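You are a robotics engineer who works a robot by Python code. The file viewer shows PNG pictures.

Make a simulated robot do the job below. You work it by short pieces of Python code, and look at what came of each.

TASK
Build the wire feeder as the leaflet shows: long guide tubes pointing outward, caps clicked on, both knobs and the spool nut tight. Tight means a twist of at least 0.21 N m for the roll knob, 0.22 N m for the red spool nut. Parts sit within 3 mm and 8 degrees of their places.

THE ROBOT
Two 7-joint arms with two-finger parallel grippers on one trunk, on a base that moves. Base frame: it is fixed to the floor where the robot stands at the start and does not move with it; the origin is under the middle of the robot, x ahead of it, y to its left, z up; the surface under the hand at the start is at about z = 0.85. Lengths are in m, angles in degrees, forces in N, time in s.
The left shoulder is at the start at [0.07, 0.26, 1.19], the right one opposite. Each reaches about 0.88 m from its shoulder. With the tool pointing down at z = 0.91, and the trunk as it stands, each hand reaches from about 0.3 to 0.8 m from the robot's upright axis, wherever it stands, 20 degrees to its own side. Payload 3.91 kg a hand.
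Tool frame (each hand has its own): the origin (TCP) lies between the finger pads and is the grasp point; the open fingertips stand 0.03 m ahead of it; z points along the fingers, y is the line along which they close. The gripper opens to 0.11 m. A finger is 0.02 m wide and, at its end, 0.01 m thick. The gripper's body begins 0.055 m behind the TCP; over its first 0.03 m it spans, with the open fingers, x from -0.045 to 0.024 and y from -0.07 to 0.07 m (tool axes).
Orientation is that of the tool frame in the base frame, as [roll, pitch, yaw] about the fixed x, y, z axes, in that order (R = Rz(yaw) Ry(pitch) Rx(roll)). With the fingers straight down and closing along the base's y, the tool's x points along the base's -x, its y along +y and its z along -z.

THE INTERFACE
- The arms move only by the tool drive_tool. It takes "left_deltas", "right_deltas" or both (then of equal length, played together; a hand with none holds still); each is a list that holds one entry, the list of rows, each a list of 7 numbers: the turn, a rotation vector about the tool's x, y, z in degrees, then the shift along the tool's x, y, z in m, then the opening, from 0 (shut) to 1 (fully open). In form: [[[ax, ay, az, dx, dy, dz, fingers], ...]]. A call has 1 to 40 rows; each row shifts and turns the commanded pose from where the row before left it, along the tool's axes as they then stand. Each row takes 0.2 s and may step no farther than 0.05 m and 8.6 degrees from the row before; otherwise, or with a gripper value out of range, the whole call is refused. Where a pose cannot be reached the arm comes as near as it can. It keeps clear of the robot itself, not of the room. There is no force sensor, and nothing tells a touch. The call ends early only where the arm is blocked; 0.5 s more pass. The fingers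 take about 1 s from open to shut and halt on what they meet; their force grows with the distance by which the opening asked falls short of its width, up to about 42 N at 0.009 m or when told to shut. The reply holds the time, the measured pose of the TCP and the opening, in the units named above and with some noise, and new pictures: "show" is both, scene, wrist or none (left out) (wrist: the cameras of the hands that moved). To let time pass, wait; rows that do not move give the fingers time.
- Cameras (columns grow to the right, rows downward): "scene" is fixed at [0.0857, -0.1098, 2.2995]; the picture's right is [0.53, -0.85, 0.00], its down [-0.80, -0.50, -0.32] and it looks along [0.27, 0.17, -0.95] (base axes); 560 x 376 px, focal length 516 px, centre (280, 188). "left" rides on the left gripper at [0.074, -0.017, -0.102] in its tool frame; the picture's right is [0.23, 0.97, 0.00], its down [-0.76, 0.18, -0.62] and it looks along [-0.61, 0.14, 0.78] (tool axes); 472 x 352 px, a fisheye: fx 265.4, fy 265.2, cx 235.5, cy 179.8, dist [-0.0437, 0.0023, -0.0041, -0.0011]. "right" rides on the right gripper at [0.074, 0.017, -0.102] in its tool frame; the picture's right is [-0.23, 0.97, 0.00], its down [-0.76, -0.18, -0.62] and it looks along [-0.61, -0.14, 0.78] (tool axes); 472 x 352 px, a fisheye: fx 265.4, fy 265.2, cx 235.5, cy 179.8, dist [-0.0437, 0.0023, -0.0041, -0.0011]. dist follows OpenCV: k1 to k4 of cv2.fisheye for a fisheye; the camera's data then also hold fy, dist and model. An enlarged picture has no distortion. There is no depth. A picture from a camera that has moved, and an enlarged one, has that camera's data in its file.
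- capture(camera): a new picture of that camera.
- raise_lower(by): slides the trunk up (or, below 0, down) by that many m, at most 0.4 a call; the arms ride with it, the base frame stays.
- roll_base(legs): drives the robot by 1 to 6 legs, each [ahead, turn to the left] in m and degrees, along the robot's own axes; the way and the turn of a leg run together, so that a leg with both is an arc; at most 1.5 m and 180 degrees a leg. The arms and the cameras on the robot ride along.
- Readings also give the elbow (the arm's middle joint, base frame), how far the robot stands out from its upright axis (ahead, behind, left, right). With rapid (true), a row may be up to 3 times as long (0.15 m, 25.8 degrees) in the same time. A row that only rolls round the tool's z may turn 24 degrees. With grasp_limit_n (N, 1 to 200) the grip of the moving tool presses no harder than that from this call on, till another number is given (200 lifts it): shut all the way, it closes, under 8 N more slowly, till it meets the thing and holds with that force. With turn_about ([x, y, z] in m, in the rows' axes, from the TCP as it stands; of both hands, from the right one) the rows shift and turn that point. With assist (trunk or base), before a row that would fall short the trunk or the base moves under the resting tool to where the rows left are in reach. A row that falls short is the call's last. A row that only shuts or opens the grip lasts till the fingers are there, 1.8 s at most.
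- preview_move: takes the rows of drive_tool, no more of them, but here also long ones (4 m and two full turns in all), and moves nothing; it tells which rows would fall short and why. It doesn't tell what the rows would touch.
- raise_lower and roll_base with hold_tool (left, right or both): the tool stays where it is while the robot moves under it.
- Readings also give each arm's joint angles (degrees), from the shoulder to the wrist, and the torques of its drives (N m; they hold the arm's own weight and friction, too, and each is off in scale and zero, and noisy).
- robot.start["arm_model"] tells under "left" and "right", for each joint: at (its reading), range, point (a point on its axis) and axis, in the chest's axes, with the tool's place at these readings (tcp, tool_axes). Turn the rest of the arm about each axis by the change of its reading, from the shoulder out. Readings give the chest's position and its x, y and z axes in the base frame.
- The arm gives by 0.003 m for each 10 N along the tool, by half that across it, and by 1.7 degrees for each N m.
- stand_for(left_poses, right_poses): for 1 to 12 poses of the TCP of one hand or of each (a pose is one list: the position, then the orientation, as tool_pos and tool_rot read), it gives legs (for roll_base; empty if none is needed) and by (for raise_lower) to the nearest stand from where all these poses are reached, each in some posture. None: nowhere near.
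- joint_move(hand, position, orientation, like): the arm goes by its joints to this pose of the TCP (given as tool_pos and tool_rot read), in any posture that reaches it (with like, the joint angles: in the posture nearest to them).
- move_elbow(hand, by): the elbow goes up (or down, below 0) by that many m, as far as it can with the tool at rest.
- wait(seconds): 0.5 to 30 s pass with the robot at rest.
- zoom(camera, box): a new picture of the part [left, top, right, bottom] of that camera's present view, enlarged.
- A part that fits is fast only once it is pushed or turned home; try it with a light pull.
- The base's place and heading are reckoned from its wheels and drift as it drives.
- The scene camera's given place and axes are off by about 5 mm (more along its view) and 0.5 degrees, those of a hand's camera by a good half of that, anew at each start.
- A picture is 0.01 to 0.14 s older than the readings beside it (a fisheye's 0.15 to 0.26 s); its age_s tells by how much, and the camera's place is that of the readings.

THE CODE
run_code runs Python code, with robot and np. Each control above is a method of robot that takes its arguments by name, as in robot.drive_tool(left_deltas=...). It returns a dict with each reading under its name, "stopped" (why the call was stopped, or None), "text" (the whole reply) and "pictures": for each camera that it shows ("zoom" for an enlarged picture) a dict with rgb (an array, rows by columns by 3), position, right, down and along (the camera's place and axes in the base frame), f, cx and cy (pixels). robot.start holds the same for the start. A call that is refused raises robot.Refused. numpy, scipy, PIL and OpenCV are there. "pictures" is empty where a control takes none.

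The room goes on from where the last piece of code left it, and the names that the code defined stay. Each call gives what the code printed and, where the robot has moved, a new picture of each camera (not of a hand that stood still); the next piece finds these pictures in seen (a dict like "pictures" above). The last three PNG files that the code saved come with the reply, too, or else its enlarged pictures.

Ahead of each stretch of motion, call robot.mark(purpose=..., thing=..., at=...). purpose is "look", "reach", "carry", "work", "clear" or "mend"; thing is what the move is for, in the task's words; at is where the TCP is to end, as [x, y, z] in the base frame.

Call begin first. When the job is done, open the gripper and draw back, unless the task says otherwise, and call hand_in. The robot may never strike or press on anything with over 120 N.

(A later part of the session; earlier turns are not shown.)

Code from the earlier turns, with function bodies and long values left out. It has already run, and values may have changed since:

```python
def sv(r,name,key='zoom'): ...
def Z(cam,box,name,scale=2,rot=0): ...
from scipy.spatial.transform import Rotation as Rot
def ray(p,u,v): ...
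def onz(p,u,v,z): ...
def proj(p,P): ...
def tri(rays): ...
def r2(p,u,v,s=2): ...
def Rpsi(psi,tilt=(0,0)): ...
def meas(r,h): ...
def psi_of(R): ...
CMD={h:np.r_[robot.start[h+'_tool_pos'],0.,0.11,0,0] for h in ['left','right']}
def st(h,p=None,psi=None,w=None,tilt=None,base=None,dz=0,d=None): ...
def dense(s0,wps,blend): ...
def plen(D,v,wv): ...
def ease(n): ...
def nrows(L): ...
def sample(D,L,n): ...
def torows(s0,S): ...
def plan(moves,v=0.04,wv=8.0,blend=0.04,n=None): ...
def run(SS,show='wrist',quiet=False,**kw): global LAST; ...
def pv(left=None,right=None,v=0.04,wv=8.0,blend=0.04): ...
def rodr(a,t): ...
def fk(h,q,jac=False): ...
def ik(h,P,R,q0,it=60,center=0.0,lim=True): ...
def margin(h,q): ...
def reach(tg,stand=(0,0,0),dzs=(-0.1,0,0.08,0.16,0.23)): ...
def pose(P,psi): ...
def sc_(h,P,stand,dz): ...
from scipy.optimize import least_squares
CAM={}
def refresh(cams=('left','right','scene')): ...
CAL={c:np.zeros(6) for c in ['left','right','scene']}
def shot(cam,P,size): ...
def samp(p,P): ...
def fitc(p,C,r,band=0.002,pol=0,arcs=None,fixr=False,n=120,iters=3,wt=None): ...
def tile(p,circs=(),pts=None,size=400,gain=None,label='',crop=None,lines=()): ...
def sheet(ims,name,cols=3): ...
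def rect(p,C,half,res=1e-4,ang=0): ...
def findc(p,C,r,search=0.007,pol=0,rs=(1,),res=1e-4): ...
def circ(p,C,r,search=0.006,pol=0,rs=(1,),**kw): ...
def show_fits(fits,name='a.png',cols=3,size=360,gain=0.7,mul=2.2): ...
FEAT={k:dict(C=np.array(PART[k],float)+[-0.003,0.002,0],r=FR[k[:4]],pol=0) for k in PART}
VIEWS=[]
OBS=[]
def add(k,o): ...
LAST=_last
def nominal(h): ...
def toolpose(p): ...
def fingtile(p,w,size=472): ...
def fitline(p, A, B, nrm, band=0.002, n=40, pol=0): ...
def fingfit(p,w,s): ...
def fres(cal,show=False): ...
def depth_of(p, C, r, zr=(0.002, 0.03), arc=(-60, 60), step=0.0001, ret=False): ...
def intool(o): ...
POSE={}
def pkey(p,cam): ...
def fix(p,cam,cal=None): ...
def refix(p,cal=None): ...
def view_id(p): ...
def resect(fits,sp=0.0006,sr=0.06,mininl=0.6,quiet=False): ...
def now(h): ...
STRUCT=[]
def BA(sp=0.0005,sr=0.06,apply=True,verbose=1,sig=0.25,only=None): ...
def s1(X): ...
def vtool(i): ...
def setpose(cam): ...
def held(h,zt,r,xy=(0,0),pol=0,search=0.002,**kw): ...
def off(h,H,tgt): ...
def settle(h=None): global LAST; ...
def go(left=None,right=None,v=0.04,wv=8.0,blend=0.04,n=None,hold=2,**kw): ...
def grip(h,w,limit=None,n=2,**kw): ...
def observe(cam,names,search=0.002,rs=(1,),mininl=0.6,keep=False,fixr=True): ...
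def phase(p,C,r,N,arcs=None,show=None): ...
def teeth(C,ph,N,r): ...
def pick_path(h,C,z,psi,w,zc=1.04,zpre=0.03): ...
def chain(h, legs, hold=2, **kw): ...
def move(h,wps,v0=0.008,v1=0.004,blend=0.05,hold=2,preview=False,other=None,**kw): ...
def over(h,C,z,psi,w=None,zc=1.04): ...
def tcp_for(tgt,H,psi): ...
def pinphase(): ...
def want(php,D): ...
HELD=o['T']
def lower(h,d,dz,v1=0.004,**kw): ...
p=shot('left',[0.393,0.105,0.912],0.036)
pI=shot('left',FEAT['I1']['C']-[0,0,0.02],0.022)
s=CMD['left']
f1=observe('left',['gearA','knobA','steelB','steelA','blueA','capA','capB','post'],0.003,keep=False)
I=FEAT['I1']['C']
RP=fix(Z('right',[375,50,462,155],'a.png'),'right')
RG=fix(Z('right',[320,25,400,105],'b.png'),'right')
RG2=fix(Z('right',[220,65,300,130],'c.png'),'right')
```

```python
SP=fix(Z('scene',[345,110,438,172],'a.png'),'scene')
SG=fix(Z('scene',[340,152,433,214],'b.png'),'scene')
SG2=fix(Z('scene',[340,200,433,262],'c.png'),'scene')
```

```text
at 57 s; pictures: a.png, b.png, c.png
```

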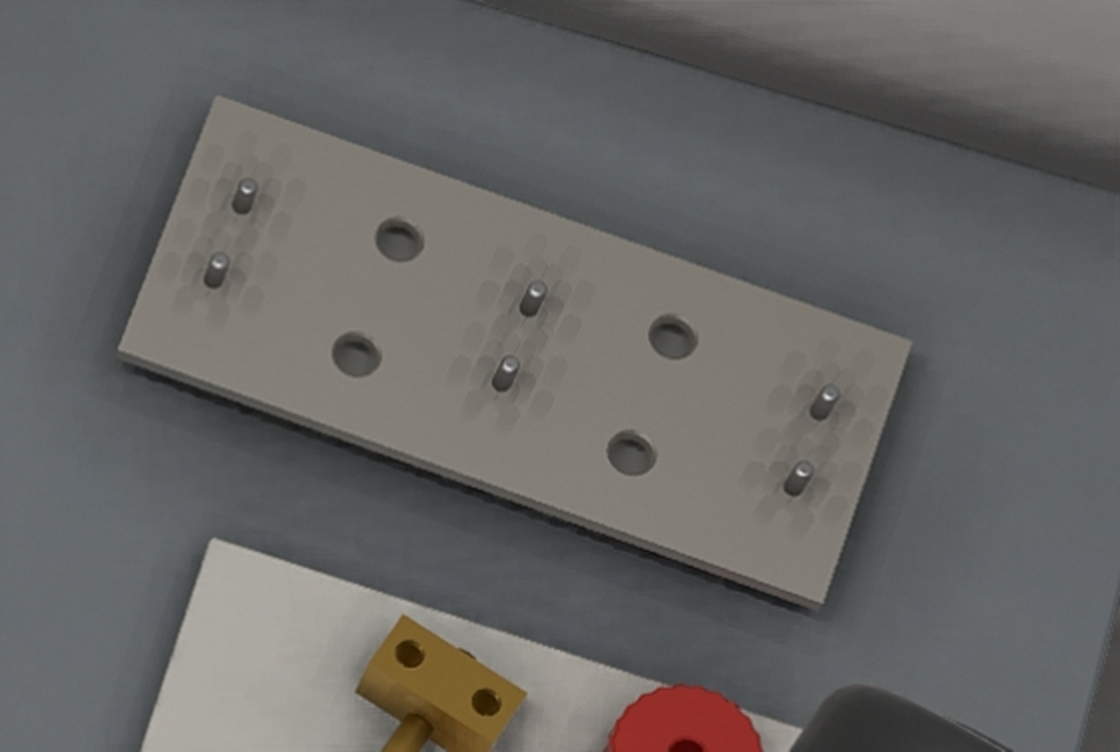

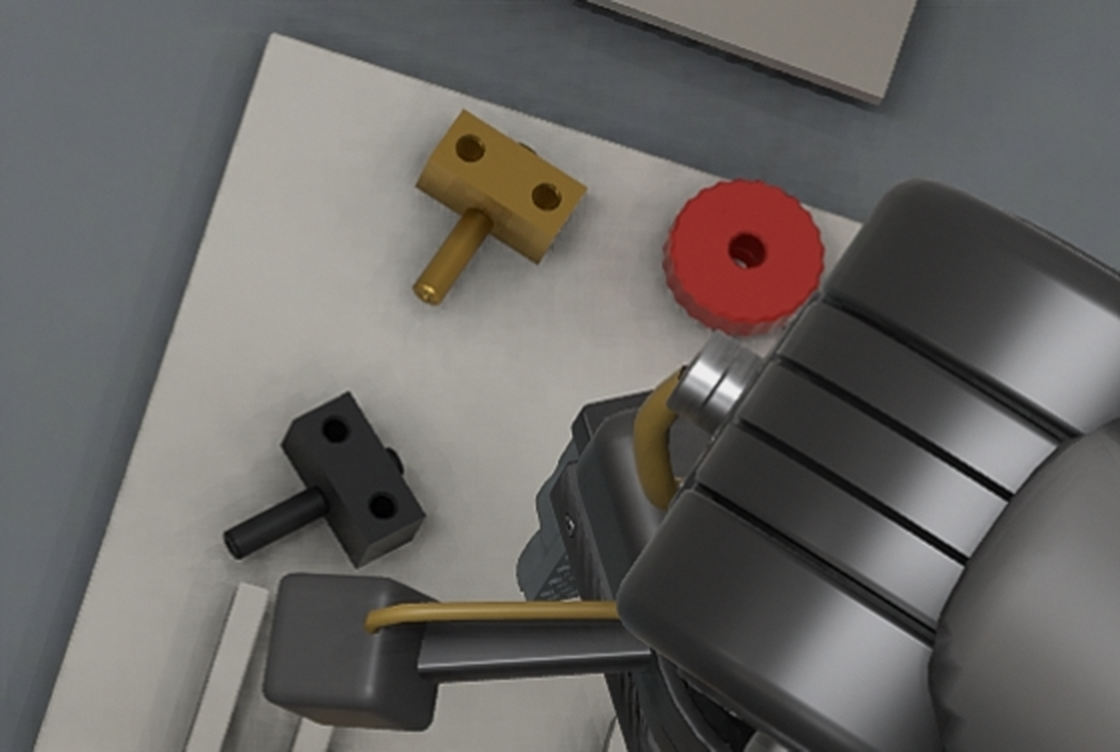

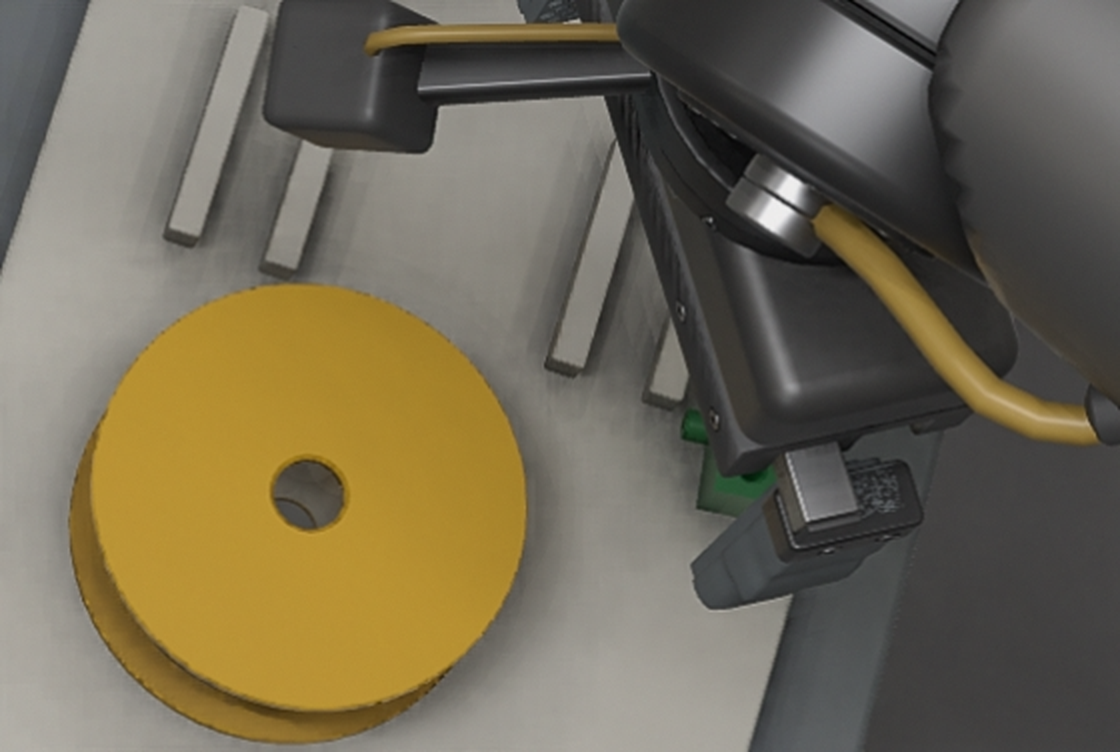

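```python
T={'H1':((RP,386,470),(SP,357,354)),'H2':((RP,463,511),(SP,400,239)),'H3':((RP,199,674),(SP,632,452)),'H4':((RP,271,706),(SP,673,336)),
'c1':((RP,515,241),(SP,119,350)),'c2':((RP,691,354),(SP,217,96)),'c4':((RP,189,849),(SP,911,342)),
'br1':((RG,628,685),(SG,470,148)),'br2':((RG,526,778),(SG,546,196)),'bk1':((RG,316,473),(SG,335,430)),'bk2':((RG,195,536),(SG,381,506)),
'matc':((RG,873,411),(SG,272,33)),'tipbr':((RG,444,611),(SG,427,293)),'tipbk':((RG,192,308),(SG,233,545)),'pin':((RP,559,348),(SP,219,261)),'bar':((RG2,441,462),(SG2,647,392))}
X={}
for k,(a,b) in T.items(): X[k],e=tri([r2(*a),r2(*b)]); print(k,np.round(X[k]*1e3,1),np.round(e[0]*1e3,2))
print(np.linalg.norm(X['H1']-X['H3']),np.linalg.norm(X['H1']-X['H2']),np.linalg.norm(X['c1']-X['c2']),np.linalg.norm(X['c4']-X['c2']),np.linalg.norm(X['br1']-X['br2']))
zg=(X['br1'][2]+X['bk1'][2])/2
X['gr1']=onz(RG2,298/2,581/2,zg); X['gr2']=onz(RG2,460/2,615/2,zg); print(X['gr1'],X['gr2'],np.linalg.norm(X['gr1']-X['gr2']))
for uv in [(263,516),(526,568),(494,681),(235,628)]: print('green corner',onz(RG2,uv[0]/2,uv[1]/2,zg)*1e3)
ff={}
for k,ps,r_ in [('H1',(RP,SP),.006),('H2',(RP,SP),.006),('H3',(RP,SP),.006),('H4',(RP,SP),.006),('br1',(RG,SG),.0032),('br2',(RG,SG),.0032),('bk1',(RG,SG),.0032),('bk2',(RG,SG),.0032),('gr1',(RG2,),.0032),('gr2',(RG2,),.0032)]:
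    FEAT[k]=dict(C=X[k],r=r_,pol=0)
    for p in ps: ff[p['cam'][0]+k]=circ(p,X[k],r_,0.001,0,rs=(.95,1,1.05))
show_fits(ff,'a.png',cols=6,size=200,gain=0.5)
```

```text
H1 [775.3  -8.5 865.6] 0.32
H2 [808.3  -2.2 866.8] 0.41
H3 [789.5 -80.  864.4] 0.12
H4 [822.6 -73.6 865.2] 0.09
c1 [743.2  42.8 867. ] 0.64
c2 [818.   56.6 867.3] 0.52
c4 [ 852.2 -125.4  867.1] 0.32
br1 [711.2 -59.1 866.5] 0.04
br2 [711.  -81.2 864.6] 0.17
bk1 [631.6 -66.3 858.9] 0.44
bk2 [624.6 -85.5 848.4] 0.12
matc [719.8  -0.9 847.4] 0.44
tipbr [680.7 -67.8 845.1] 0.26
tipbk [592.2 -60.  857.5] 0.99
pin [772.7  32.3 878.6] 0.35
bar [ 539.9 -193.5  904.5] 1.59
0.07298230884843747 0.033598656167150916 0.07606108216475643 0.1851876479196191 0.02225128703887337
[ 0.5455 -0.2288  0.8627] [ 0.5671 -0.221   0.8627] 0.022981608161526133
green corner [ 536.4924 -223.7396  862.6989]
green corner [ 570.8478 -210.7447  862.6989]
green corner [ 576.7506 -226.3219  862.6989]
green corner [ 541.8276 -239.0608  862.6989]
rH1 [ 0.7754 -0.0082  0.8656] r 6.27 inl 0.59
sH1 [ 0.7753 -0.0088  0.8656] r 6.25 inl 0.73
rH2 [ 0.8081 -0.0023  0.8668] r 6.25 inl 0.64
sH2 [ 0.8083 -0.0027  0.8668] r 6.23 inl 0.78
rH3 [ 0.7899 -0.0803  0.8644] r 6.30 inl 0.61
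sH3 [ 0.7892 -0.0801  0.8644] r 6.25 inl 0.79
rH4 [ 0.8231 -0.0739  0.8652] r 6.28 inl 0.54
sH4 [ 0.8217 -0.0736  0.8652] r 5.88 inl 0.41
rbr1 [ 0.7105 -0.059   0.8665] r 3.01 inl 0.62
sbr1 [ 0.7111 -0.0592  0.8665] r 3.63 inl 0.82
rbr2 [ 0.7106 -0.0814  0.8646] r 3.03 inl 0.57
sbr2 [ 0.7108 -0.0813  0.8646] r 3.64 inl 0.78
rbk1 [ 0.6312 -0.0661  0.8589] r 2.99 inl 0.84
sbk1 [ 0.6317 -0.0668  0.8589] r 2.97 inl 0.63
rbk2 [ 0.6242 -0.0855  0.8484] r 3.19 inl 0.53
sbk2 [ 0.6245 -0.086   0.8484] r 2.97 inl 0.65
rgr1 [ 0.5456 -0.2287  0.8627] r 2.95 inl 0.97
rgr2 [ 0.567  -0.221   0.8627] r 2.96 inl 0.97
at 57 s; pictures: a.png
```

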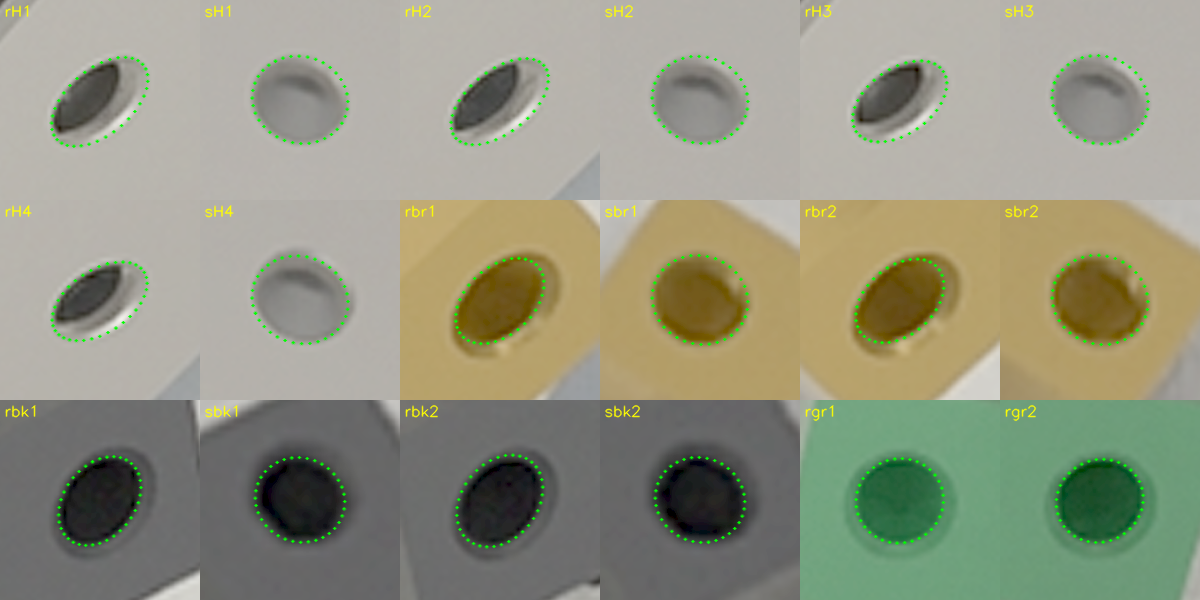

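```python
for k in ['H1','H2','H3']:
    add(k,ff['r'+k]); add(k,ff['s'+k])
add('H4',ff['rH4'])
for k in ['br1','br2','bk1','bk2','gr1','gr2']:
    p=ff['r'+k]['p']; o_,d_=np.array(p['position']),ff['r'+k]['C']-np.array(p['position']); FEAT[k]['C']=o_+d_*(0.878-o_[2])/d_[2]; FEAT[k]['r']=0.00287
    add(k,ff['r'+k])
def s2(X):
    if 'H4' not in X: return np.zeros(0)
    return np.r_[[(X[k][2]-X['H1'][2])/1e-4 for k in('H2','H3','H4')],(np.linalg.norm(X['H1']-X['H3'])-0.072)/5e-5,(np.linalg.norm(X['H2']-X['H4'])-0.072)/5e-5]
def s3(X):
    ks=[k for k in('br2','bk1','bk2','gr1','gr2') if k in X]
    return np.array([(X[k][2]-X['br1'][2])/1e-4 for k in ks]) if 'br1' in X else np.zeros(0)
STRUCT[:]=[s1,s2,s3]
BA(verbose=1); print({k:np.round(FEAT[k]['C']*1e3,1) for k in ['H1','H2','H3','H4','br1','br2','bk1','bk2','gr1','gr2','D1','D2','I1','I2','A','C','post']})
ODO=[Rot.identity(),np.zeros(3)]   # my frame = ODO(reported frame)
def meas(r,h): return ODO[0].apply(r[h+'_tool_pos'])+ODO[1],ODO[0]*Rot.from_euler('xyz',r[h+'_tool_rot'],degrees=True)
def fix(p,cam,cal=None):
    k=CAL[cam] if cal is None else cal
    if 'raw0' in p: pos0,R0_=p['raw0']; key=p['key']
    else:
        pos0=np.array(p['position']); R0_=Rot.from_matrix(np.array([p['right'],p['down'],p['along']]).T).as_matrix(); key=pkey(p,cam)
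        if cam!='scene': pos0=ODO[0].apply(pos0)+ODO[1]; R0_=ODO[0].as_matrix()@R0_
    pos,R=POSE.get(key,(pos0,R0_)); q=dict(p); q.update(raw0=(pos0,R0_),raw=(pos,R),key=key,cam=cam)
    q['position']=pos+R@k[3:]; q['right'],q['down'],q['along']=(R@Rot.from_rotvec(k[:3]).as_matrix()).T; return q
def turn(a):
    global LAST
    old={h:meas(LAST,h) for h in CMD}
    r=robot.roll_base(legs=[[0,a]]); print(r['text']); LAST=robot.wait(seconds=0.5)
    for h in CMD:
        p,R=meas(LAST,h); CMD[h][:3]=p; CMD[h][3]+=((psi_of(R)-CMD[h][3]-a+180)%360-180)+a
    refresh(); print(CMD)
robot.mark(purpose='reach',thing='plate',at=[0.799,-0.04,0.895])
turn(34)
```

```text
cost 137.1 n 140 rms mm 0.027
left rot deg [ 0.168 -0.178 -0.016] +- [0.043 0.038 0.029] mm [ 2.83 -1.47  1.06] +- [0.12 0.31 0.45]
right rot deg [-0.033 -0.09  -0.167] +- [0.077 0.07  0.045] mm [0.83 0.04 1.34] +- [0.24 0.36 0.44]
scene rot deg [-0.046 -0.157 -0.33 ] +- [0.086 0.092 0.068] mm [-2.91 -2.98 -3.19] +- [1.87 1.68 1.27]
big: [(6, 'A', 0.19)]
{'H1': array([770.9,  -8.8, 873.5]), 'H2': array([804.3,  -2.5, 873.5]), 'H3': array([784.1, -79.6, 873.5]), 'H4': array([817.5, -73.3, 873.5]), 'br1': array([704. , -59.3, 878.6]), 'br2': array([702.8, -81.1, 878.6]), 'bk1': array([623.4, -67.1, 878.6]), 'bk2': array([612.4, -86. , 878.6]), 'gr1': array([ 543. , -222.7,  878.6]), 'gr2': array([ 563.5, -215.3,  878.6]), 'D1': array([388.7, 113.7, 943.6]), 'D2': array([405.6,  43.9, 943.6]), 'I1': array([421.6, 121.8, 939.6]), 'I2': array([438.7,  51.8, 939.5]), 'A': array([422.3, 169.2, 912.3]), 'C': array([461. ,  10.2, 912.3]), 'post': array([364.2, 286.8, 971. ])}
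clock: 58.8
left_tool_pos: [0.0795, 0.532, 1.0817]
left_tool_rot: [-179.9, 0.0, 143.6]
left_width: 0.0502
left_joint angles: [121.6, 65.7, -122.1, 136.2, -79.0, 6.6, 87.7]
left_joint torques: [18.2, -7.16, 6.35, -1.87, -0.2, 0.04, 0.02]
left_elbow: [-0.1339, 0.625, 1.3894]
right_tool_pos: [0.5039, 0.1282, 1.1396]
right_tool_rot: [179.8, 0.0, 168.6]
right_width: 0.1098
right_joint angles: [121.2, 21.9, -118.2, 111.3, -65.0, 21.2, -138.2]
right_joint torques: [22.25, 0.28, 5.79, -3.25, -0.1, 0.05, 0.01]
right_elbow: [0.5305, -0.0995, 1.4874]
trunk travel left (down, up): [-0.819, 0.121]
robot x, y, heading: [-0.0007, 0.0013, 33.6]
stands out: [0.548, 0.284, 0.667, 0.449]
chest position: [0.0017, -0.0004, 1.3092]
chest axes: [[0.8335, 0.5525, -0.0003], [-0.5525, 0.8335, 0.0005], [0.0005, -0.0002, 1.0]]
{'left': array([  0.0795,   0.5322,   1.0815, -36.5   ,   0.05  ,   0.    ,   0.    ]), 'right': array([  0.5037,   0.1282,   1.1398, -11.4   ,   0.11  ,   0.    ,   0.    ])}
at 59 s; pictures: scene, right, left
```

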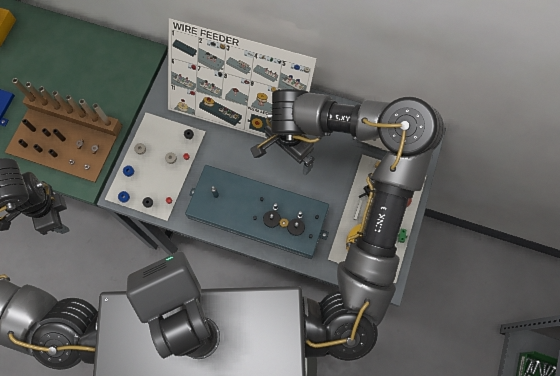

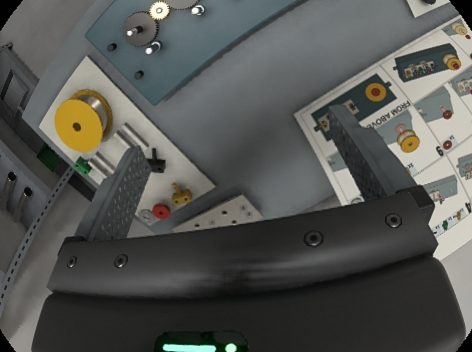

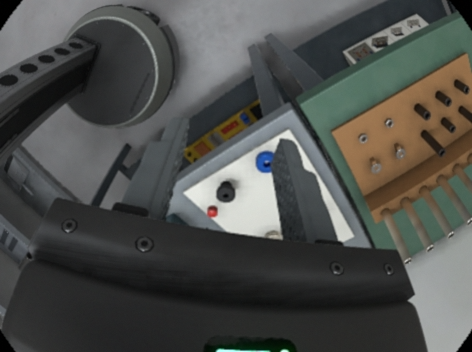

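```python
f1=observe('right',['D2','I2','I1','C','D','P','spool','nut','H1','H3','br1','br2','bk1'],0.005); show_fits(f1,'a.png',cols=5,size=240)
for k,o in f1.items(): print(k,np.round((o['C']-FEAT[k]['C'])*1e3,1))
```

```text
D2 [0.4071 0.0408 0.9436] r 2.96 inl 1.00
I2 [0.4415 0.0491 0.9395] r 4.97 inl 0.35
I1 [0.4226 0.1198 0.9396] r 4.95 inl 0.39
C [0.4623 0.0067 0.9123] r 4.29 inl 0.82
D [ 0.4059 -0.0065  0.9123] r 4.28 inl 0.85
P [0.3975 0.0746 0.9105] r 3.95 inl 0.41
spool [ 0.4759 -0.1425  0.9016] r 8.21 inl 1.00
H1 [ 0.7683 -0.0132  0.8735] r 6.18 inl 0.29
H3 [ 0.7808 -0.0833  0.8735] r 6.18 inl 0.34
bk1 [ 0.6244 -0.0707  0.8786] r 2.84 inl 0.86
D2 [ 1.5 -3.1  0. ]
I2 [ 2.9 -2.8  0. ]
I1 [ 1. -2.  0.]
C [ 1.3 -3.5  0. ]
D [ 1.1 -3.   0. ]
P [ 0.3 -4.2  0. ]
spool [-0.2 -3.9  0. ]
H1 [-2.6 -4.4  0. ]
H3 [-3.3 -3.7  0. ]
bk1 [ 1.  -3.6  0. ]
at 59 s; pictures: a.png
```

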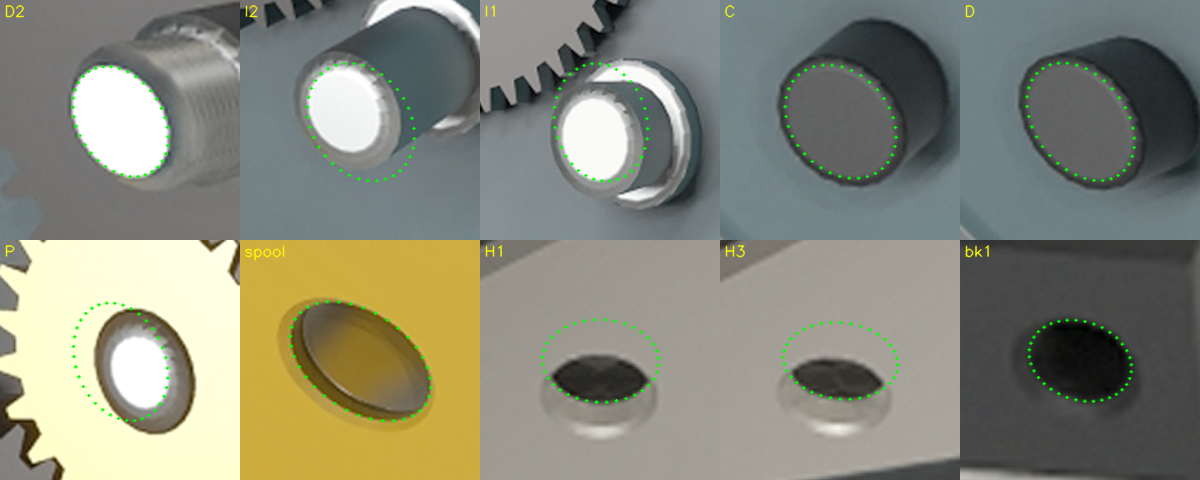

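```python
def reregister(fits,mininl=0.6):
    fits={k:o for k,o in fits.items() if o['inl']>=mininl}
    A=np.array([o['C'] for o in fits.values()]); B=np.array([FEAT[k]['C'] for k in fits]); c=A.mean(0)
    cam=np.array([o['p']['position'] for o in fits.values()]); ray_=(A-cam)/(A-cam)[:,2:]
    def f(x): return np.r_[((Rot.from_euler('z',x[2],degrees=True).apply(A-c-ray_*x[3]*1e-3)+c+[x[0]*1e-3,x[1]*1e-3,0]-B)[:,:2]).ravel()/1.5e-4,x[3]/0.7,x[2]/1.0]
    o=least_squares(f,np.zeros(4),loss='soft_l1'); x=o.x; R=Rot.from_euler('z',x[2],degrees=True); t=c-R.apply(c)+[x[0]*1e-3,x[1]*1e-3,0]
    print('rereg',np.round(x,2),'res mm',np.round(o.fun[:-2]*0.15,2))
    ODO[1]=R.apply(ODO[1])+t; ODO[0]=R*ODO[0]
    for h in CMD: CMD[h][:3]=R.apply(CMD[h][:3])+t; CMD[h][3]+=x[2]
reregister({k:f1[k] for k in ['D2','C','D','spool','bk1']})
for k in ['H1','H2','H3','H4']: FEAT[k]['r']=0.0062
f1=observe('right',['D2','I2','I1','C','D','P','spool','nut','H1','H2','H3','H4','br1','br2','bk1','brake'],0.0012); show_fits(f1,'a.png',cols=5,size=240)
for k,o in f1.items(): print(k,np.round((o['C']-FEAT[k]['C'])*1e3,1),end=' ')
```

```text
rereg [-0.99  3.32  0.35 -0.41] res mm [ 0.07 -0.06  0.05 -0.08 -0.    0.11 -0.57 -0.16  0.04  0.86]
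D2 [0.4057 0.0436 0.9436] r 2.96 inl 1.00
I2 [0.4399 0.0524 0.9395] r 4.97 inl 0.36
I1 [0.4207 0.1228 0.9396] r 4.95 inl 0.31
C [0.4611 0.0099 0.9123] r 4.29 inl 0.82
D [ 0.4048 -0.0036  0.9123] r 4.28 inl 0.90
P [0.398  0.0774 0.9105] r 3.95 inl 0.30
spool [ 0.4756 -0.1391  0.9016] r 8.21 inl 1.00
brake [ 0.6515 -0.1694  0.8643] r 8.02 inl 0.31
D2 [ 0.  -0.2  0. ] I2 [1.3 0.6 0. ] I1 [-0.9  1.   0. ] C [ 0.1 -0.3  0. ] D [-0.  -0.1  0. ] P [ 0.9 -1.4  0. ] spool [-0.5 -0.5  0. ] brake [-1.  -0.2  0. ]
at 59 s; pictures: a.png
```

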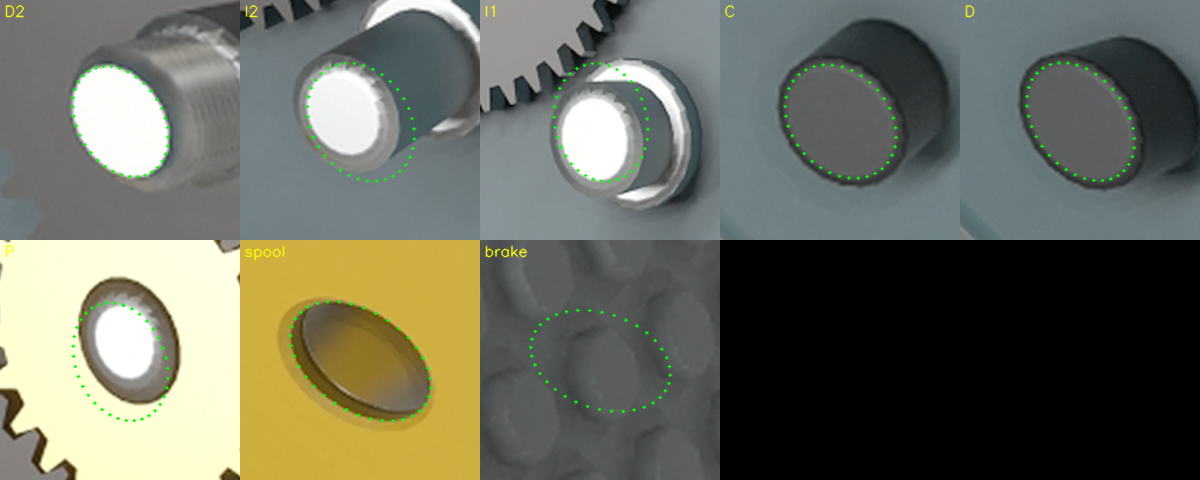

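```python
def shot(cam,P,size):
    c=fix(CAM[cam],cam); P=np.array(P,float)
    pts=proj(c,P+size*np.array([[1,0,0],[-1,0,0],[0,1,0],[0,-1,0],[.7,.7,0],[-.7,.7,0],[.7,-.7,0],[-.7,-.7,0]]))
    lo=pts.min(0);hi=pts.max(0); m=(lo+hi)/2; lo=np.minimum(lo,m-10); hi=np.maximum(hi,m+10); H,W=c['rgb'].shape[:2]
    box=[max(0,lo[0]),max(0,lo[1]),min(W,hi[0]),min(H,hi[1])]
    if box[2]-box[0]<8 or box[3]-box[1]<8: return None
    box=[int(np.floor(box[0])),int(np.floor(box[1])),int(np.ceil(box[2])),int(np.ceil(box[3]))]
    return fix(robot.zoom(camera=cam,box=box)['pictures']['zoom'],cam)
f2=observe('right',['nut','washer','H1','H2','H3','H4','br1','br2','bk1','bk2','gr1'],0.0022); show_fits(f2,'a.png',cols=6,size=200)
for k,o in f2.items(): print(k,np.round((o['C']-FEAT[k]['C'])*1e3,1),end=' ')
```

```text
nut [ 0.725  -0.1296  0.8663] r 4.46 inl 0.28
washer [ 0.7314 -0.1835  0.858 ] r 8.00 inl 0.45
H1 [ 0.7719 -0.0105  0.8735] r 6.20 inl 0.40
H2 [ 0.8055 -0.0043  0.8735] r 6.20 inl 0.47
H3 [ 0.7849 -0.0815  0.8735] r 6.20 inl 0.52
H4 [ 0.8161 -0.0728  0.8735] r 6.20 inl 0.38
br1 [ 0.7046 -0.0588  0.8786] r 2.93 inl 0.57
br2 [ 0.7035 -0.0806  0.8786] r 2.93 inl 0.47
bk1 [ 0.6237 -0.0665  0.8786] r 2.84 inl 0.96
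bk2 [ 0.614  -0.085   0.8786] r 2.95 inl 0.25
gr1 [ 0.5424 -0.2223  0.8786] r 2.83 inl 0.89
nut [-1.7  0.3  0. ] washer [ 1.4 -2.5  0. ] H1 [ 1.  -1.7  0. ] H2 [ 1.2 -1.8  0. ] H3 [ 0.8 -2.   0. ] H4 [-1.4  0.4  0. ] br1 [0.6 0.5 0. ] br2 [0.7 0.5 0. ] bk1 [0.3 0.6 0. ] bk2 [1.5 1.  0. ] gr1 [-0.6  0.4  0. ]
at 59 s; pictures: a.png
```

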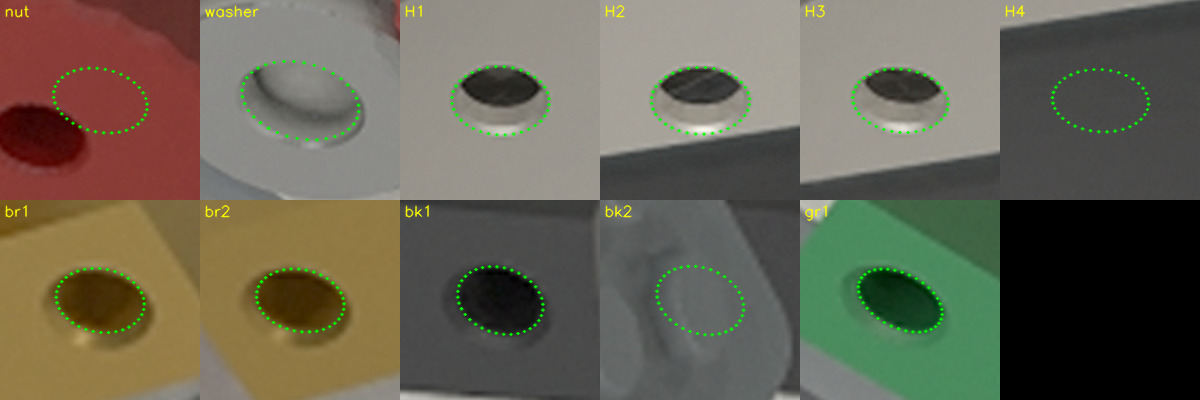

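```python
EPOCH=1
f2.update(observe('right',['nut'],0.008))
for k in ['D2','C','D','spool']: add(k,f1[k])
for k in ['H1','H2','H3','br1','br2','bk1','gr1','nut']: add(k,f2[k])
for x in OBS:
    if x['v']==len(VIEWS)-1 and x['k'][0] in 'Hb': x['s']=2
print(f2['nut']['inl']); dv=BA(verbose=1); print(dv[-1])
def absorb(vi):
    # move the xy/yaw part of view vi's correction into ODO
    v=VIEWS[vi]; a=v['dv'][2]; R=Rot.from_rotvec([0,0,a]); t=v['pos']+np.r_[v['dv'][3:5],0]-R.apply(v['pos'])
    ODO[1]=R.apply(ODO[1])+t; ODO[0]=R*ODO[0]
    for h in CMD: CMD[h][:3]=R.apply(CMD[h][:3])+t; CMD[h][3]+=np.degrees(a)
    v['pos']=R.apply(v['pos'])+t; v['R']=R.as_matrix()@v['R']; v['dv'][2:5]=0
absorb(len(VIEWS)-1)
print({k:np.round(FEAT[k]['C']*1e3,1) for k in ['H1','H2','H3','H4','br1','br2','bk1','bk2','gr1','gr2','nut','spool']})
def pair(a,b):
    A,B=FEAT[a]['C'],FEAT[b]['C']; return (A+B)/2,np.degrees(np.arctan2(*(B-A)[1::-1]))
PC=np.mean([FEAT[k]['C'] for k in ['H1','H2','H3','H4']],0); pa=(pair('H1','H3')[1]+pair('H2','H4')[1])/2; print(PC,pa)
robot.mark(purpose='reach',thing='plate',at=[PC[0],PC[1],PC[2]+0.023])
r=move('right',[st('right',[PC[0]-0.02,PC[1]+0.01,1.01],pa,0.096),st('right',[PC[0],PC[1],0.955],pa,0.096)],v0=0.02,v1=0.008)
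```

```text
0.8
cost 145.6 n 164 rms mm 0.030
left rot deg [ 0.175 -0.173 -0.019] +- [0.042 0.037 0.028] mm [ 2.83 -1.47  1.03] +- [0.12 0.31 0.45]
right rot deg [-0.024 -0.08  -0.159] +- [0.065 0.053 0.043] mm [0.79 0.05 1.31] +- [0.18 0.34 0.44]
scene rot deg [-0.032 -0.128 -0.344] +- [0.084 0.083 0.067] mm [-3.66 -2.66 -3.66] +- [1.57 1.61 1.11]
big: [(6, 'A', 0.18), (25, 'br2', 0.2)]
[25.   -0.02  0.01  0.15 -0.26  0.2  -0.36]
{'H1': array([770.7,  -8.8, 874.5]), 'H2': array([804.1,  -2.6, 874.5]), 'H3': array([783.9, -79.6, 874.5]), 'H4': array([817.3, -73.3, 874.5]), 'br1': array([705.9, -58.9, 876.7]), 'br2': array([704.7, -80.9, 876.7]), 'bk1': array([624.6, -66.8, 876.7]), 'bk2': array([613.6, -85.9, 876.7]), 'gr1': array([ 543.5, -223.6,  876.7]), 'gr2': array([ 564.2, -216.1,  876.7]), 'nut': array([ 719.3, -129. ,  875.9]), 'spool': array([ 476. , -138.3,  902. ])}
[ 0.794  -0.0411  0.8745] -79.44390762692875
right n 15 pos [ 0.7938 -0.0408  0.9551] err mm [-0.2  0.3  0.1] rot err [0.3  0.1  0.15] psi -79.4 w 0.0959 
   q [91.2, 31.2, -128.6, 42.8, -62.9, 27.7, -138.5] tq [26.02, 0.32, 3.27, -4.24, -0.12, -0.09, 0.03]
at 63 s; pictures: scene, right, 337_zoom.png
```

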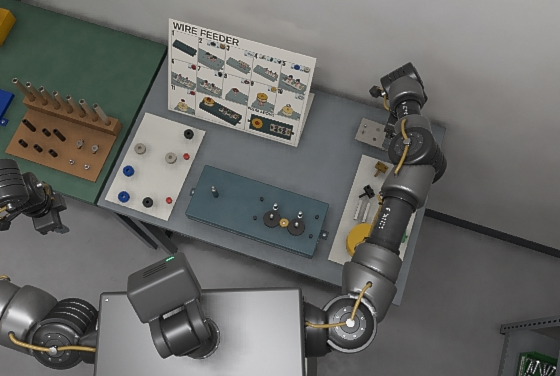

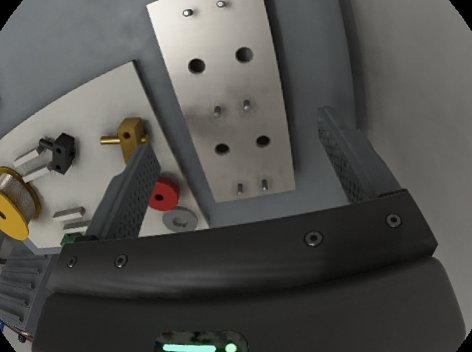

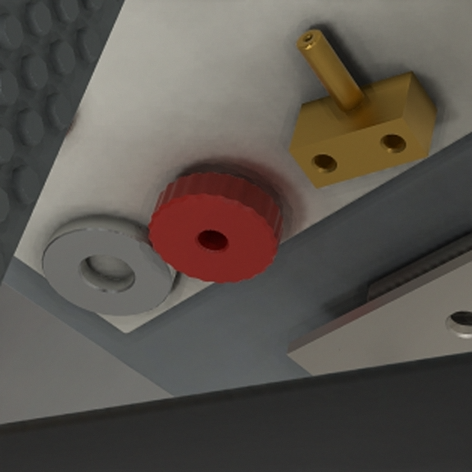

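```python
f1=observe('right',['H1','H2','H3','H4','br1','bk1','bk2','nut'],0.002,rs=(.96,1,1.04)); f1.update(observe('right',['washer'],0.007,rs=(.9,.95,1,1.05,1.1))); show_fits(f1,'a.png',cols=5,size=240)
RP1=fix(Z('right',[140,0,300,140],'b.png'),'right'); RP2=fix(Z('right',[140,100,300,240],'c.png'),'right')
```

```text
H1 [ 0.7687 -0.0096  0.8745] r 6.27 inl 1.00
H2 [ 0.8022 -0.0034  0.8745] r 6.28 inl 1.00
H3 [ 0.7818 -0.0808  0.8745] r 6.11 inl 0.63
H4 [ 0.8154 -0.0744  0.8745] r 6.26 inl 0.65
br1 [ 0.704  -0.0598  0.8767] r 2.91 inl 0.68
bk1 [ 0.6227 -0.0675  0.8767] r 2.86 inl 1.00
bk2 [ 0.6118 -0.0866  0.8767] r 2.85 inl 0.90
nut [ 0.7176 -0.1299  0.8759] r 4.33 inl 1.00
washer [ 0.7247 -0.184   0.858 ] r 8.27 inl 0.73
at 63 s; pictures: a.png, b.png, c.png
```

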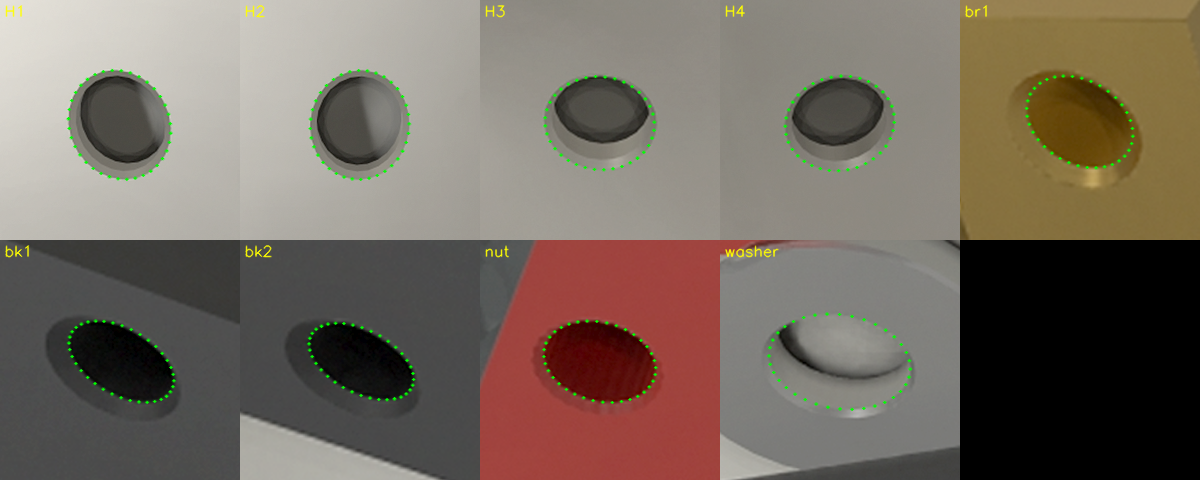

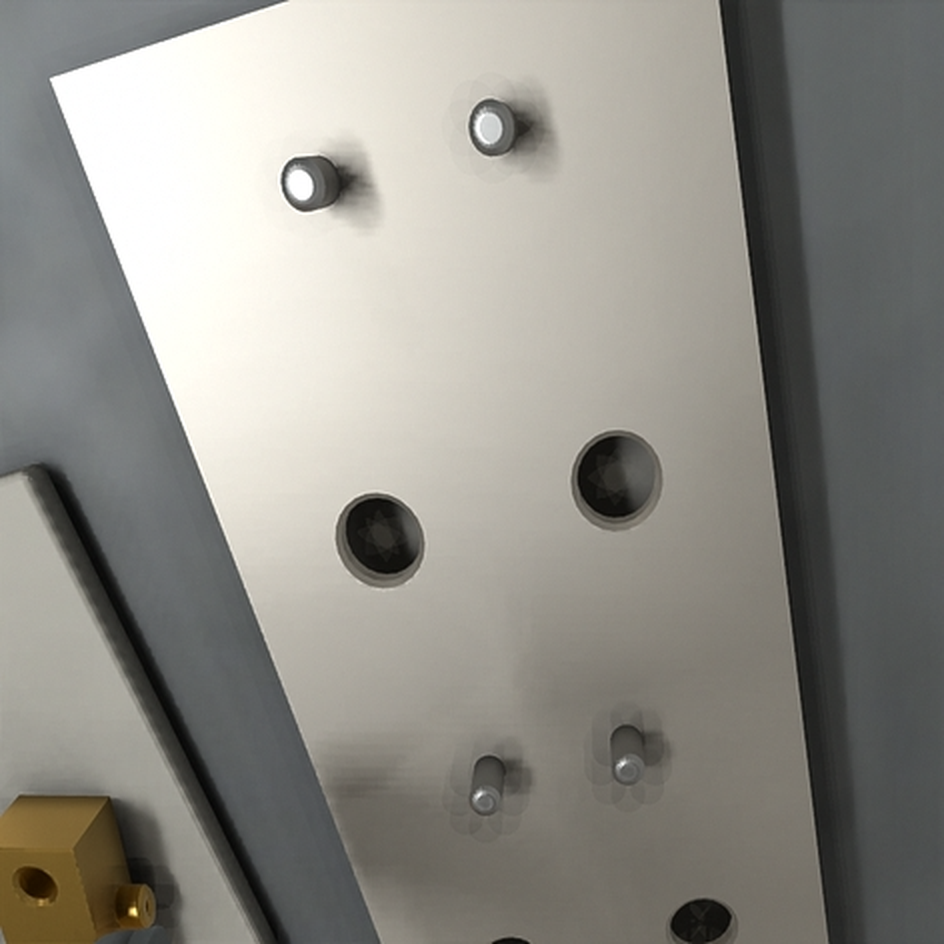

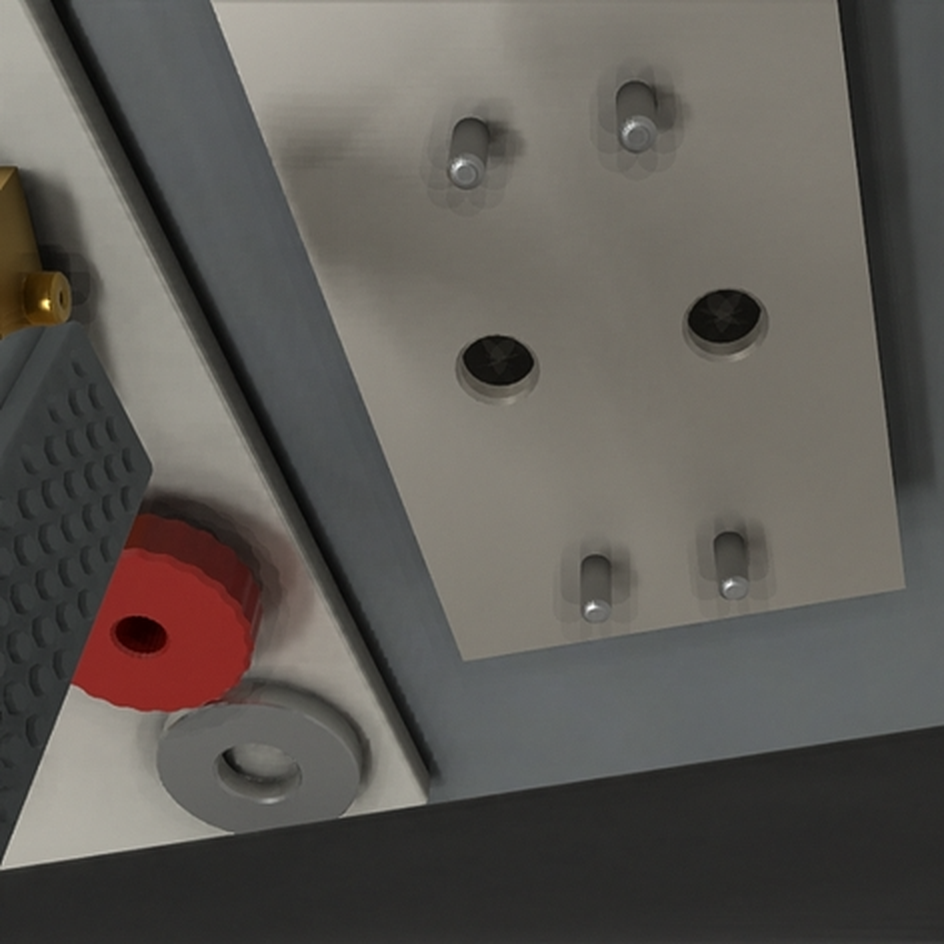

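```python
for k in ['H3','H4']: f1[k]=fitc(f1[k]['p'],f1[k]['C'],0.00627,0.0003,fixr=True); print(f1[k]['inl'])
for k in ['H1','H2','H3','H4','br1','bk1','bk2','nut']: add(k,f1[k])
dv=BA(verbose=1); print(dv[-2:]); setpose('right'); t,Rt=now('right'); print('tool-cmd',(t-CMD['right'][:3])*1e3,psi_of(Rt))
PC=np.mean([FEAT[k]['C'] for k in ['H1','H2','H3','H4']],0); pa=(pair('H1','H3')[1]+pair('H2','H4')[1])/2; print(PC,pa,np.linalg.norm(FEAT['H1']['C']-FEAT['H2']['C']))
U=np.array([np.cos(np.radians(pa)),np.sin(np.radians(pa)),0]); V=np.cross([0,0,1],U)
loc=lambda P:np.round(np.array([(P-PC)@U,(P-PC)@V,P[2]-PC[2]])*1e3,2)
a,b=refix(RP1),refix(RP2)
for p,uv in [(a,(50,78)),(b,(464,660)),(b,(905,587)),(a,(720,2)),(a,(826,940)),(a,(380,940))]: print('edge',loc(onz(p,uv[0]/2,uv[1]/2,PC[2])))
for z in (0.010,0.012,0.014):
    print(z,[loc(onz(p,uv[0]/2,uv[1]/2,PC[2]+z))[:2] for p,uv in [(a,(300,184)),(a,(489,127)),(b,(465,174)),(b,(638,136)),(b,(596,611)),(b,(734,589))]])
p=refix(f1['H3']['p']); print(depth_of(p,FEAT['H3']['C'],0.0055,zr=(0.0,0.01),arc=(150,210)))
o=fitc(refix(f1['H2']['p']),FEAT['H2']['C']-[0,0,0.0008],0.0055,0.0003,arcs=[(-60,60)]); print(o['r'])
```

```text
0.38333333333333336
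0.675
cost 155.0 n 180 rms mm 0.033
left rot deg [ 0.175 -0.173 -0.02 ] +- [0.042 0.036 0.028] mm [ 2.83 -1.47  1.04] +- [0.12 0.31 0.45]
right rot deg [-0.034 -0.088 -0.164] +- [0.056 0.047 0.04 ] mm [0.81 0.02 1.3 ] +- [0.16 0.33 0.44]
scene rot deg [-0.033 -0.146 -0.343] +- [0.083 0.08  0.067] mm [-3.19 -2.69 -3.45] +- [1.49 1.59 1.06]
big: [(6, 'A', 0.19), (25, 'H3', 0.24), (25, 'br2', 0.16)]
[[25.   -0.02  0.01 -0.01  0.    0.01 -0.36]
 [26.   -0.    0.03  0.03  1.6   0.75 -0.22]]
tool-cmd [1.5701 0.8591 1.1693] -79.46956866921494
[ 0.7936 -0.041   0.875 ] -79.46026086465123 0.03396650174669232
edge [-91.97 -37.97   0.  ]
edge [ 91.44 -37.61   0.  ]
edge [91.42 37.96  0.  ]
edge [-80.93  38.09   0.  ]
edge [42.74 37.64  0.  ]
edge [ 25.59 -37.83   0.  ]
0.01 [array([-76.1 , -11.54]), array([-76.11,  10.69]), array([  0.77, -11.37]), array([ 0.7 , 11.01]), array([ 76.71, -11.09]), array([76.96, 10.95])]
0.012 [array([-76.06, -11.17]), array([-76.07,  10.8 ]), array([ -0.09, -11.  ]), array([-0.16, 11.12]), array([ 74.97, -10.72]), array([75.22, 11.06])]
0.014 [array([-76.02, -10.79]), array([-76.03,  10.92]), array([ -0.94, -10.63]), array([-1.01, 11.23]), array([ 73.23, -10.35]), array([73.47, 11.18])]
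[(np.float64(4.7), 21.8), (np.float64(1.3), 8.0), (np.float64(7.8), 2.6), (np.float64(6.4), 1.9)]
0.00545837593259484
at 63 s; pictures: none, as the robot has not moved
```

```python
p=refix(RP)
for uv in [(400,325),(65,722)]:
    for z in (0.850,0.853): print(loc(onz(p,uv[0]/2,uv[1]/2,z)))
print('plate corner',loc(onz(p,515/2,241/2,PC[2])),loc(onz(p,507/2,241/2,PC[2]-0.005)))
print('mat corner',loc(onz(refix(RG),873/2,411/2,0.857)))
```

```text
[-69.27 -31.14 -24.97]
[-68.72 -33.57 -21.97]
[ 72.26 -29.4  -24.97]
[ 71.72 -31.85 -21.97]
plate corner [-90.77 -40.26   0.  ] [-91.22 -38.15  -5.  ]
mat corner [-52.56 -71.44 -17.97]
at 63 s; pictures: none, as the robot has not moved
```

```python
def shift_to(h,P):
    t,Rt=now(h); return np.array(P)-t
d=shift_to('right',[PC[0],PC[1],PC[2]+0.021])
r=lower('right',d[:2],d[2],psi=CMD['right'][3]+pa-psi_of(now('right')[1]))
f1=observe('right',['H1','H2','H3','H4','br1','bk1','bk2','nut'],0.002,keep=True); t,Rt=resect(f1); print('centre in tool',Rt.inv().apply(PC-t)*1e3,psi_of(Rt)-pa)
```

```text
right n 9 pos [ 0.7924 -0.0418  0.8969] err mm [0.3 0.1 2.1] rot err [0.3  0.1  0.16] psi -79.4 w 0.0959 
   q [83.6, 28.3, -129.8, 36.0, -57.0, 29.5, -138.0] tq [25.97, 1.65, 1.92, -3.81, -0.03, 0.08, -0.08]
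resect {'H1': 0.02, 'H2': 0.01, 'H3': 0.11, 'H4': 0.09, 'br1': 0.05, 'bk1': 0.01, 'bk2': 0.02} d [-0.02  0.04 -0.02] [ 0.46 -0.06  0.18]
   tool [792.67 -40.91 896.11] - cmd [0.61 0.99 1.31] rot [0.28 0.03 0.05]
centre in tool [-0.3107  1.0223 21.1342] -0.022785965111907558
at 65 s; pictures: scene, right, 359_zoom.png, 360_zoom.png, 361_zoom.png
```

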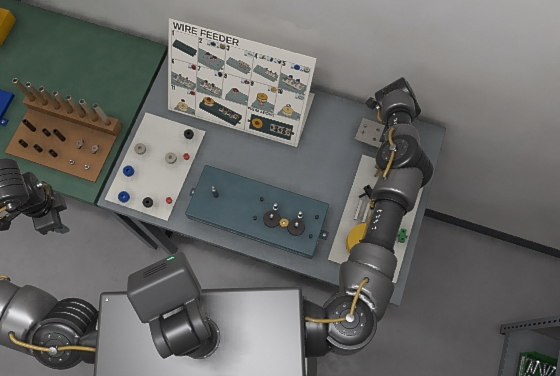

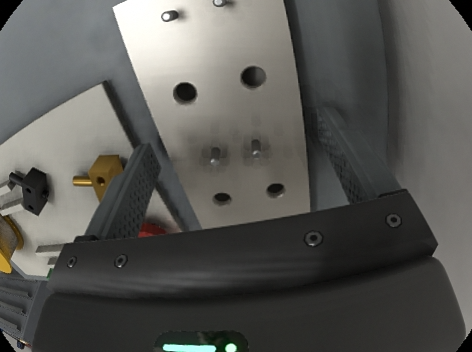

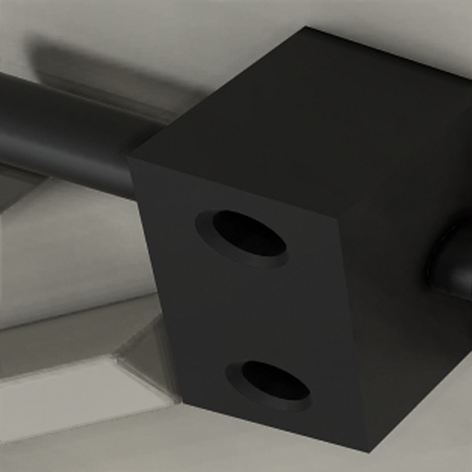

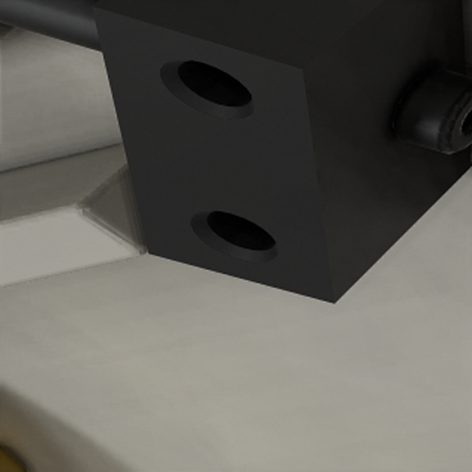

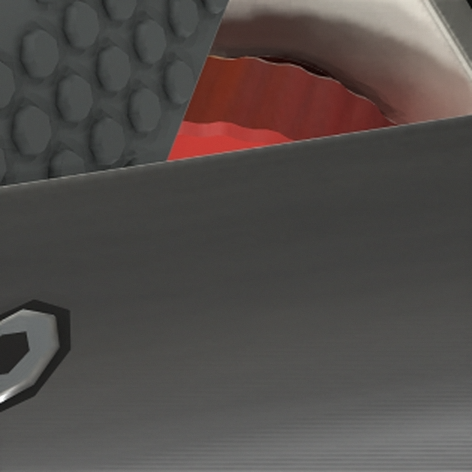

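```python
r=grip('right',0.0,35,n=3)
HOLES=np.array([[-.036,-.017,0],[-.036,.017,0],[.036,-.017,0],[.036,.017,0]])
def held_pose(h,model,r_,H0,pol=0,search=0.0015,sd=None,name='a.png'):
    # H0: (t, R) of the part in the tool; refines it from circles at the model points
    t,Rt=now(h); fits={}
    for i,m in enumerate(model):
        C=t+Rt.apply(H0[0]+H0[1].apply(m)); p=shot(h,C,r_+0.004); s,C2,_=findc(p,C,r_,search,pol); fits[str(i)]=fitc(p,C2,r_,0.0003,pol=pol,fixr=True)
    rays=[(Rt.inv().apply(o['p']['position']-t),Rt.inv().apply(o['C']-o['p']['position'])) for o in fits.values()]
    w=np.array([min(1,o['inl']/0.8)**2 for o in fits.values()]); sd=np.array(sd or [1,1,5,3,3,0.5])
    def f(x):
        P=H0[0]+x[3:]*1e-3+(Rot.from_rotvec(x[:3],degrees=True)*H0[1]).apply(model)
        return np.r_[np.concatenate([np.cross(p-o,d/np.linalg.norm(d))*wi for p,(o,d),wi in zip(P,rays,w)])/4e-5,x/sd]
    x=least_squares(f,np.zeros(6)).x; H=(H0[0]+x[3:]*1e-3,Rot.from_rotvec(x[:3],degrees=True)*H0[1])
    sheet([tile(o['p'],[(o['C'],o['r'])],label='%.2f'%o['inl'],crop=(o['C'],r_+0.004),gain=0.6,size=200) for o in fits.values()],name,len(fits))
    print('held',np.round(H[0]*1e3,2),'change',np.round(x,2),'res',np.round(np.abs(f(x)[:-6]).max()*0.04,2)); return H
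f1=observe('right',['br1','bk1','bk2'],0.002); t,Rt=resect(f1)
HP=held_pose('right',HOLES,0.00627,(Rt.inv().apply(PC-t)*[1,0,1],Rt.inv()*Rot.from_euler('z',pa,degrees=True)))
BC=np.mean([FEAT[k]['C'] for k in ['D1','D2','I1','I2']],0); ba=pair('D1','D2')[1]; print(BC,ba,pair('I1','I2')[1],np.linalg.norm((FEAT['I1']['C']-FEAT['D1']['C'])[:2]),np.linalg.norm((FEAT['I2']['C']-FEAT['D2']['C'])[:2]))
ZB=FEAT['A']['C'][2]-0.011; ZS=FEAT['A']['C'][2]; ZD=FEAT['D1']['C'][2]
robot.mark(purpose='carry',thing='plate',at=[BC[0],BC[1],ZS+0.026])
r=move('right',over('right',BC,ZD+0.026+0.008,ba,zc=1.01))
```

```text
right n 3 pos [ 0.7922 -0.0419  0.8958] err mm [0.1 0.  1. ] rot err [0.3  0.1  0.06] psi -79.4 w 0.0754 
   q [83.5, 28.1, -130.1, 35.4, -56.8, 30.0, -138.1] tq [26.32, 2.93, 2.53, -4.54, 0.16, -0.06, -0.09]
resect {'br1': 0.03, 'bk1': 0.02, 'bk2': 0.01} d [0.   0.01 0.05] [-0.43 -0.08 -0.44]
   tool [793.58 -40.81 895.58] - cmd [1.52 1.09 0.78] rot [0.25 0.03 0.01]
held [-0.11 -0.06 20.66] change [-0.05 -0.02 -0.01  0.14 -0.06  0.05] res 0.0
[0.4137 0.0828 0.9416] -76.34664527195179 -76.30077743983425 0.03390715922476622 0.03396477604707406
right n 19 pos [0.4135 0.0841 0.9787] err mm [-0.2  1.3  1.1] rot err [ 0.2  -0.2   0.25] psi -76.3 w 0.0754 
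   q [95.2, 22.2, -112.6, 127.1, -70.5, -8.1, -56.9] tq [21.97, 1.3, 6.07, 0.57, -0.06, -0.02, 0.01]
at 70 s; pictures: scene, right, a.png
```

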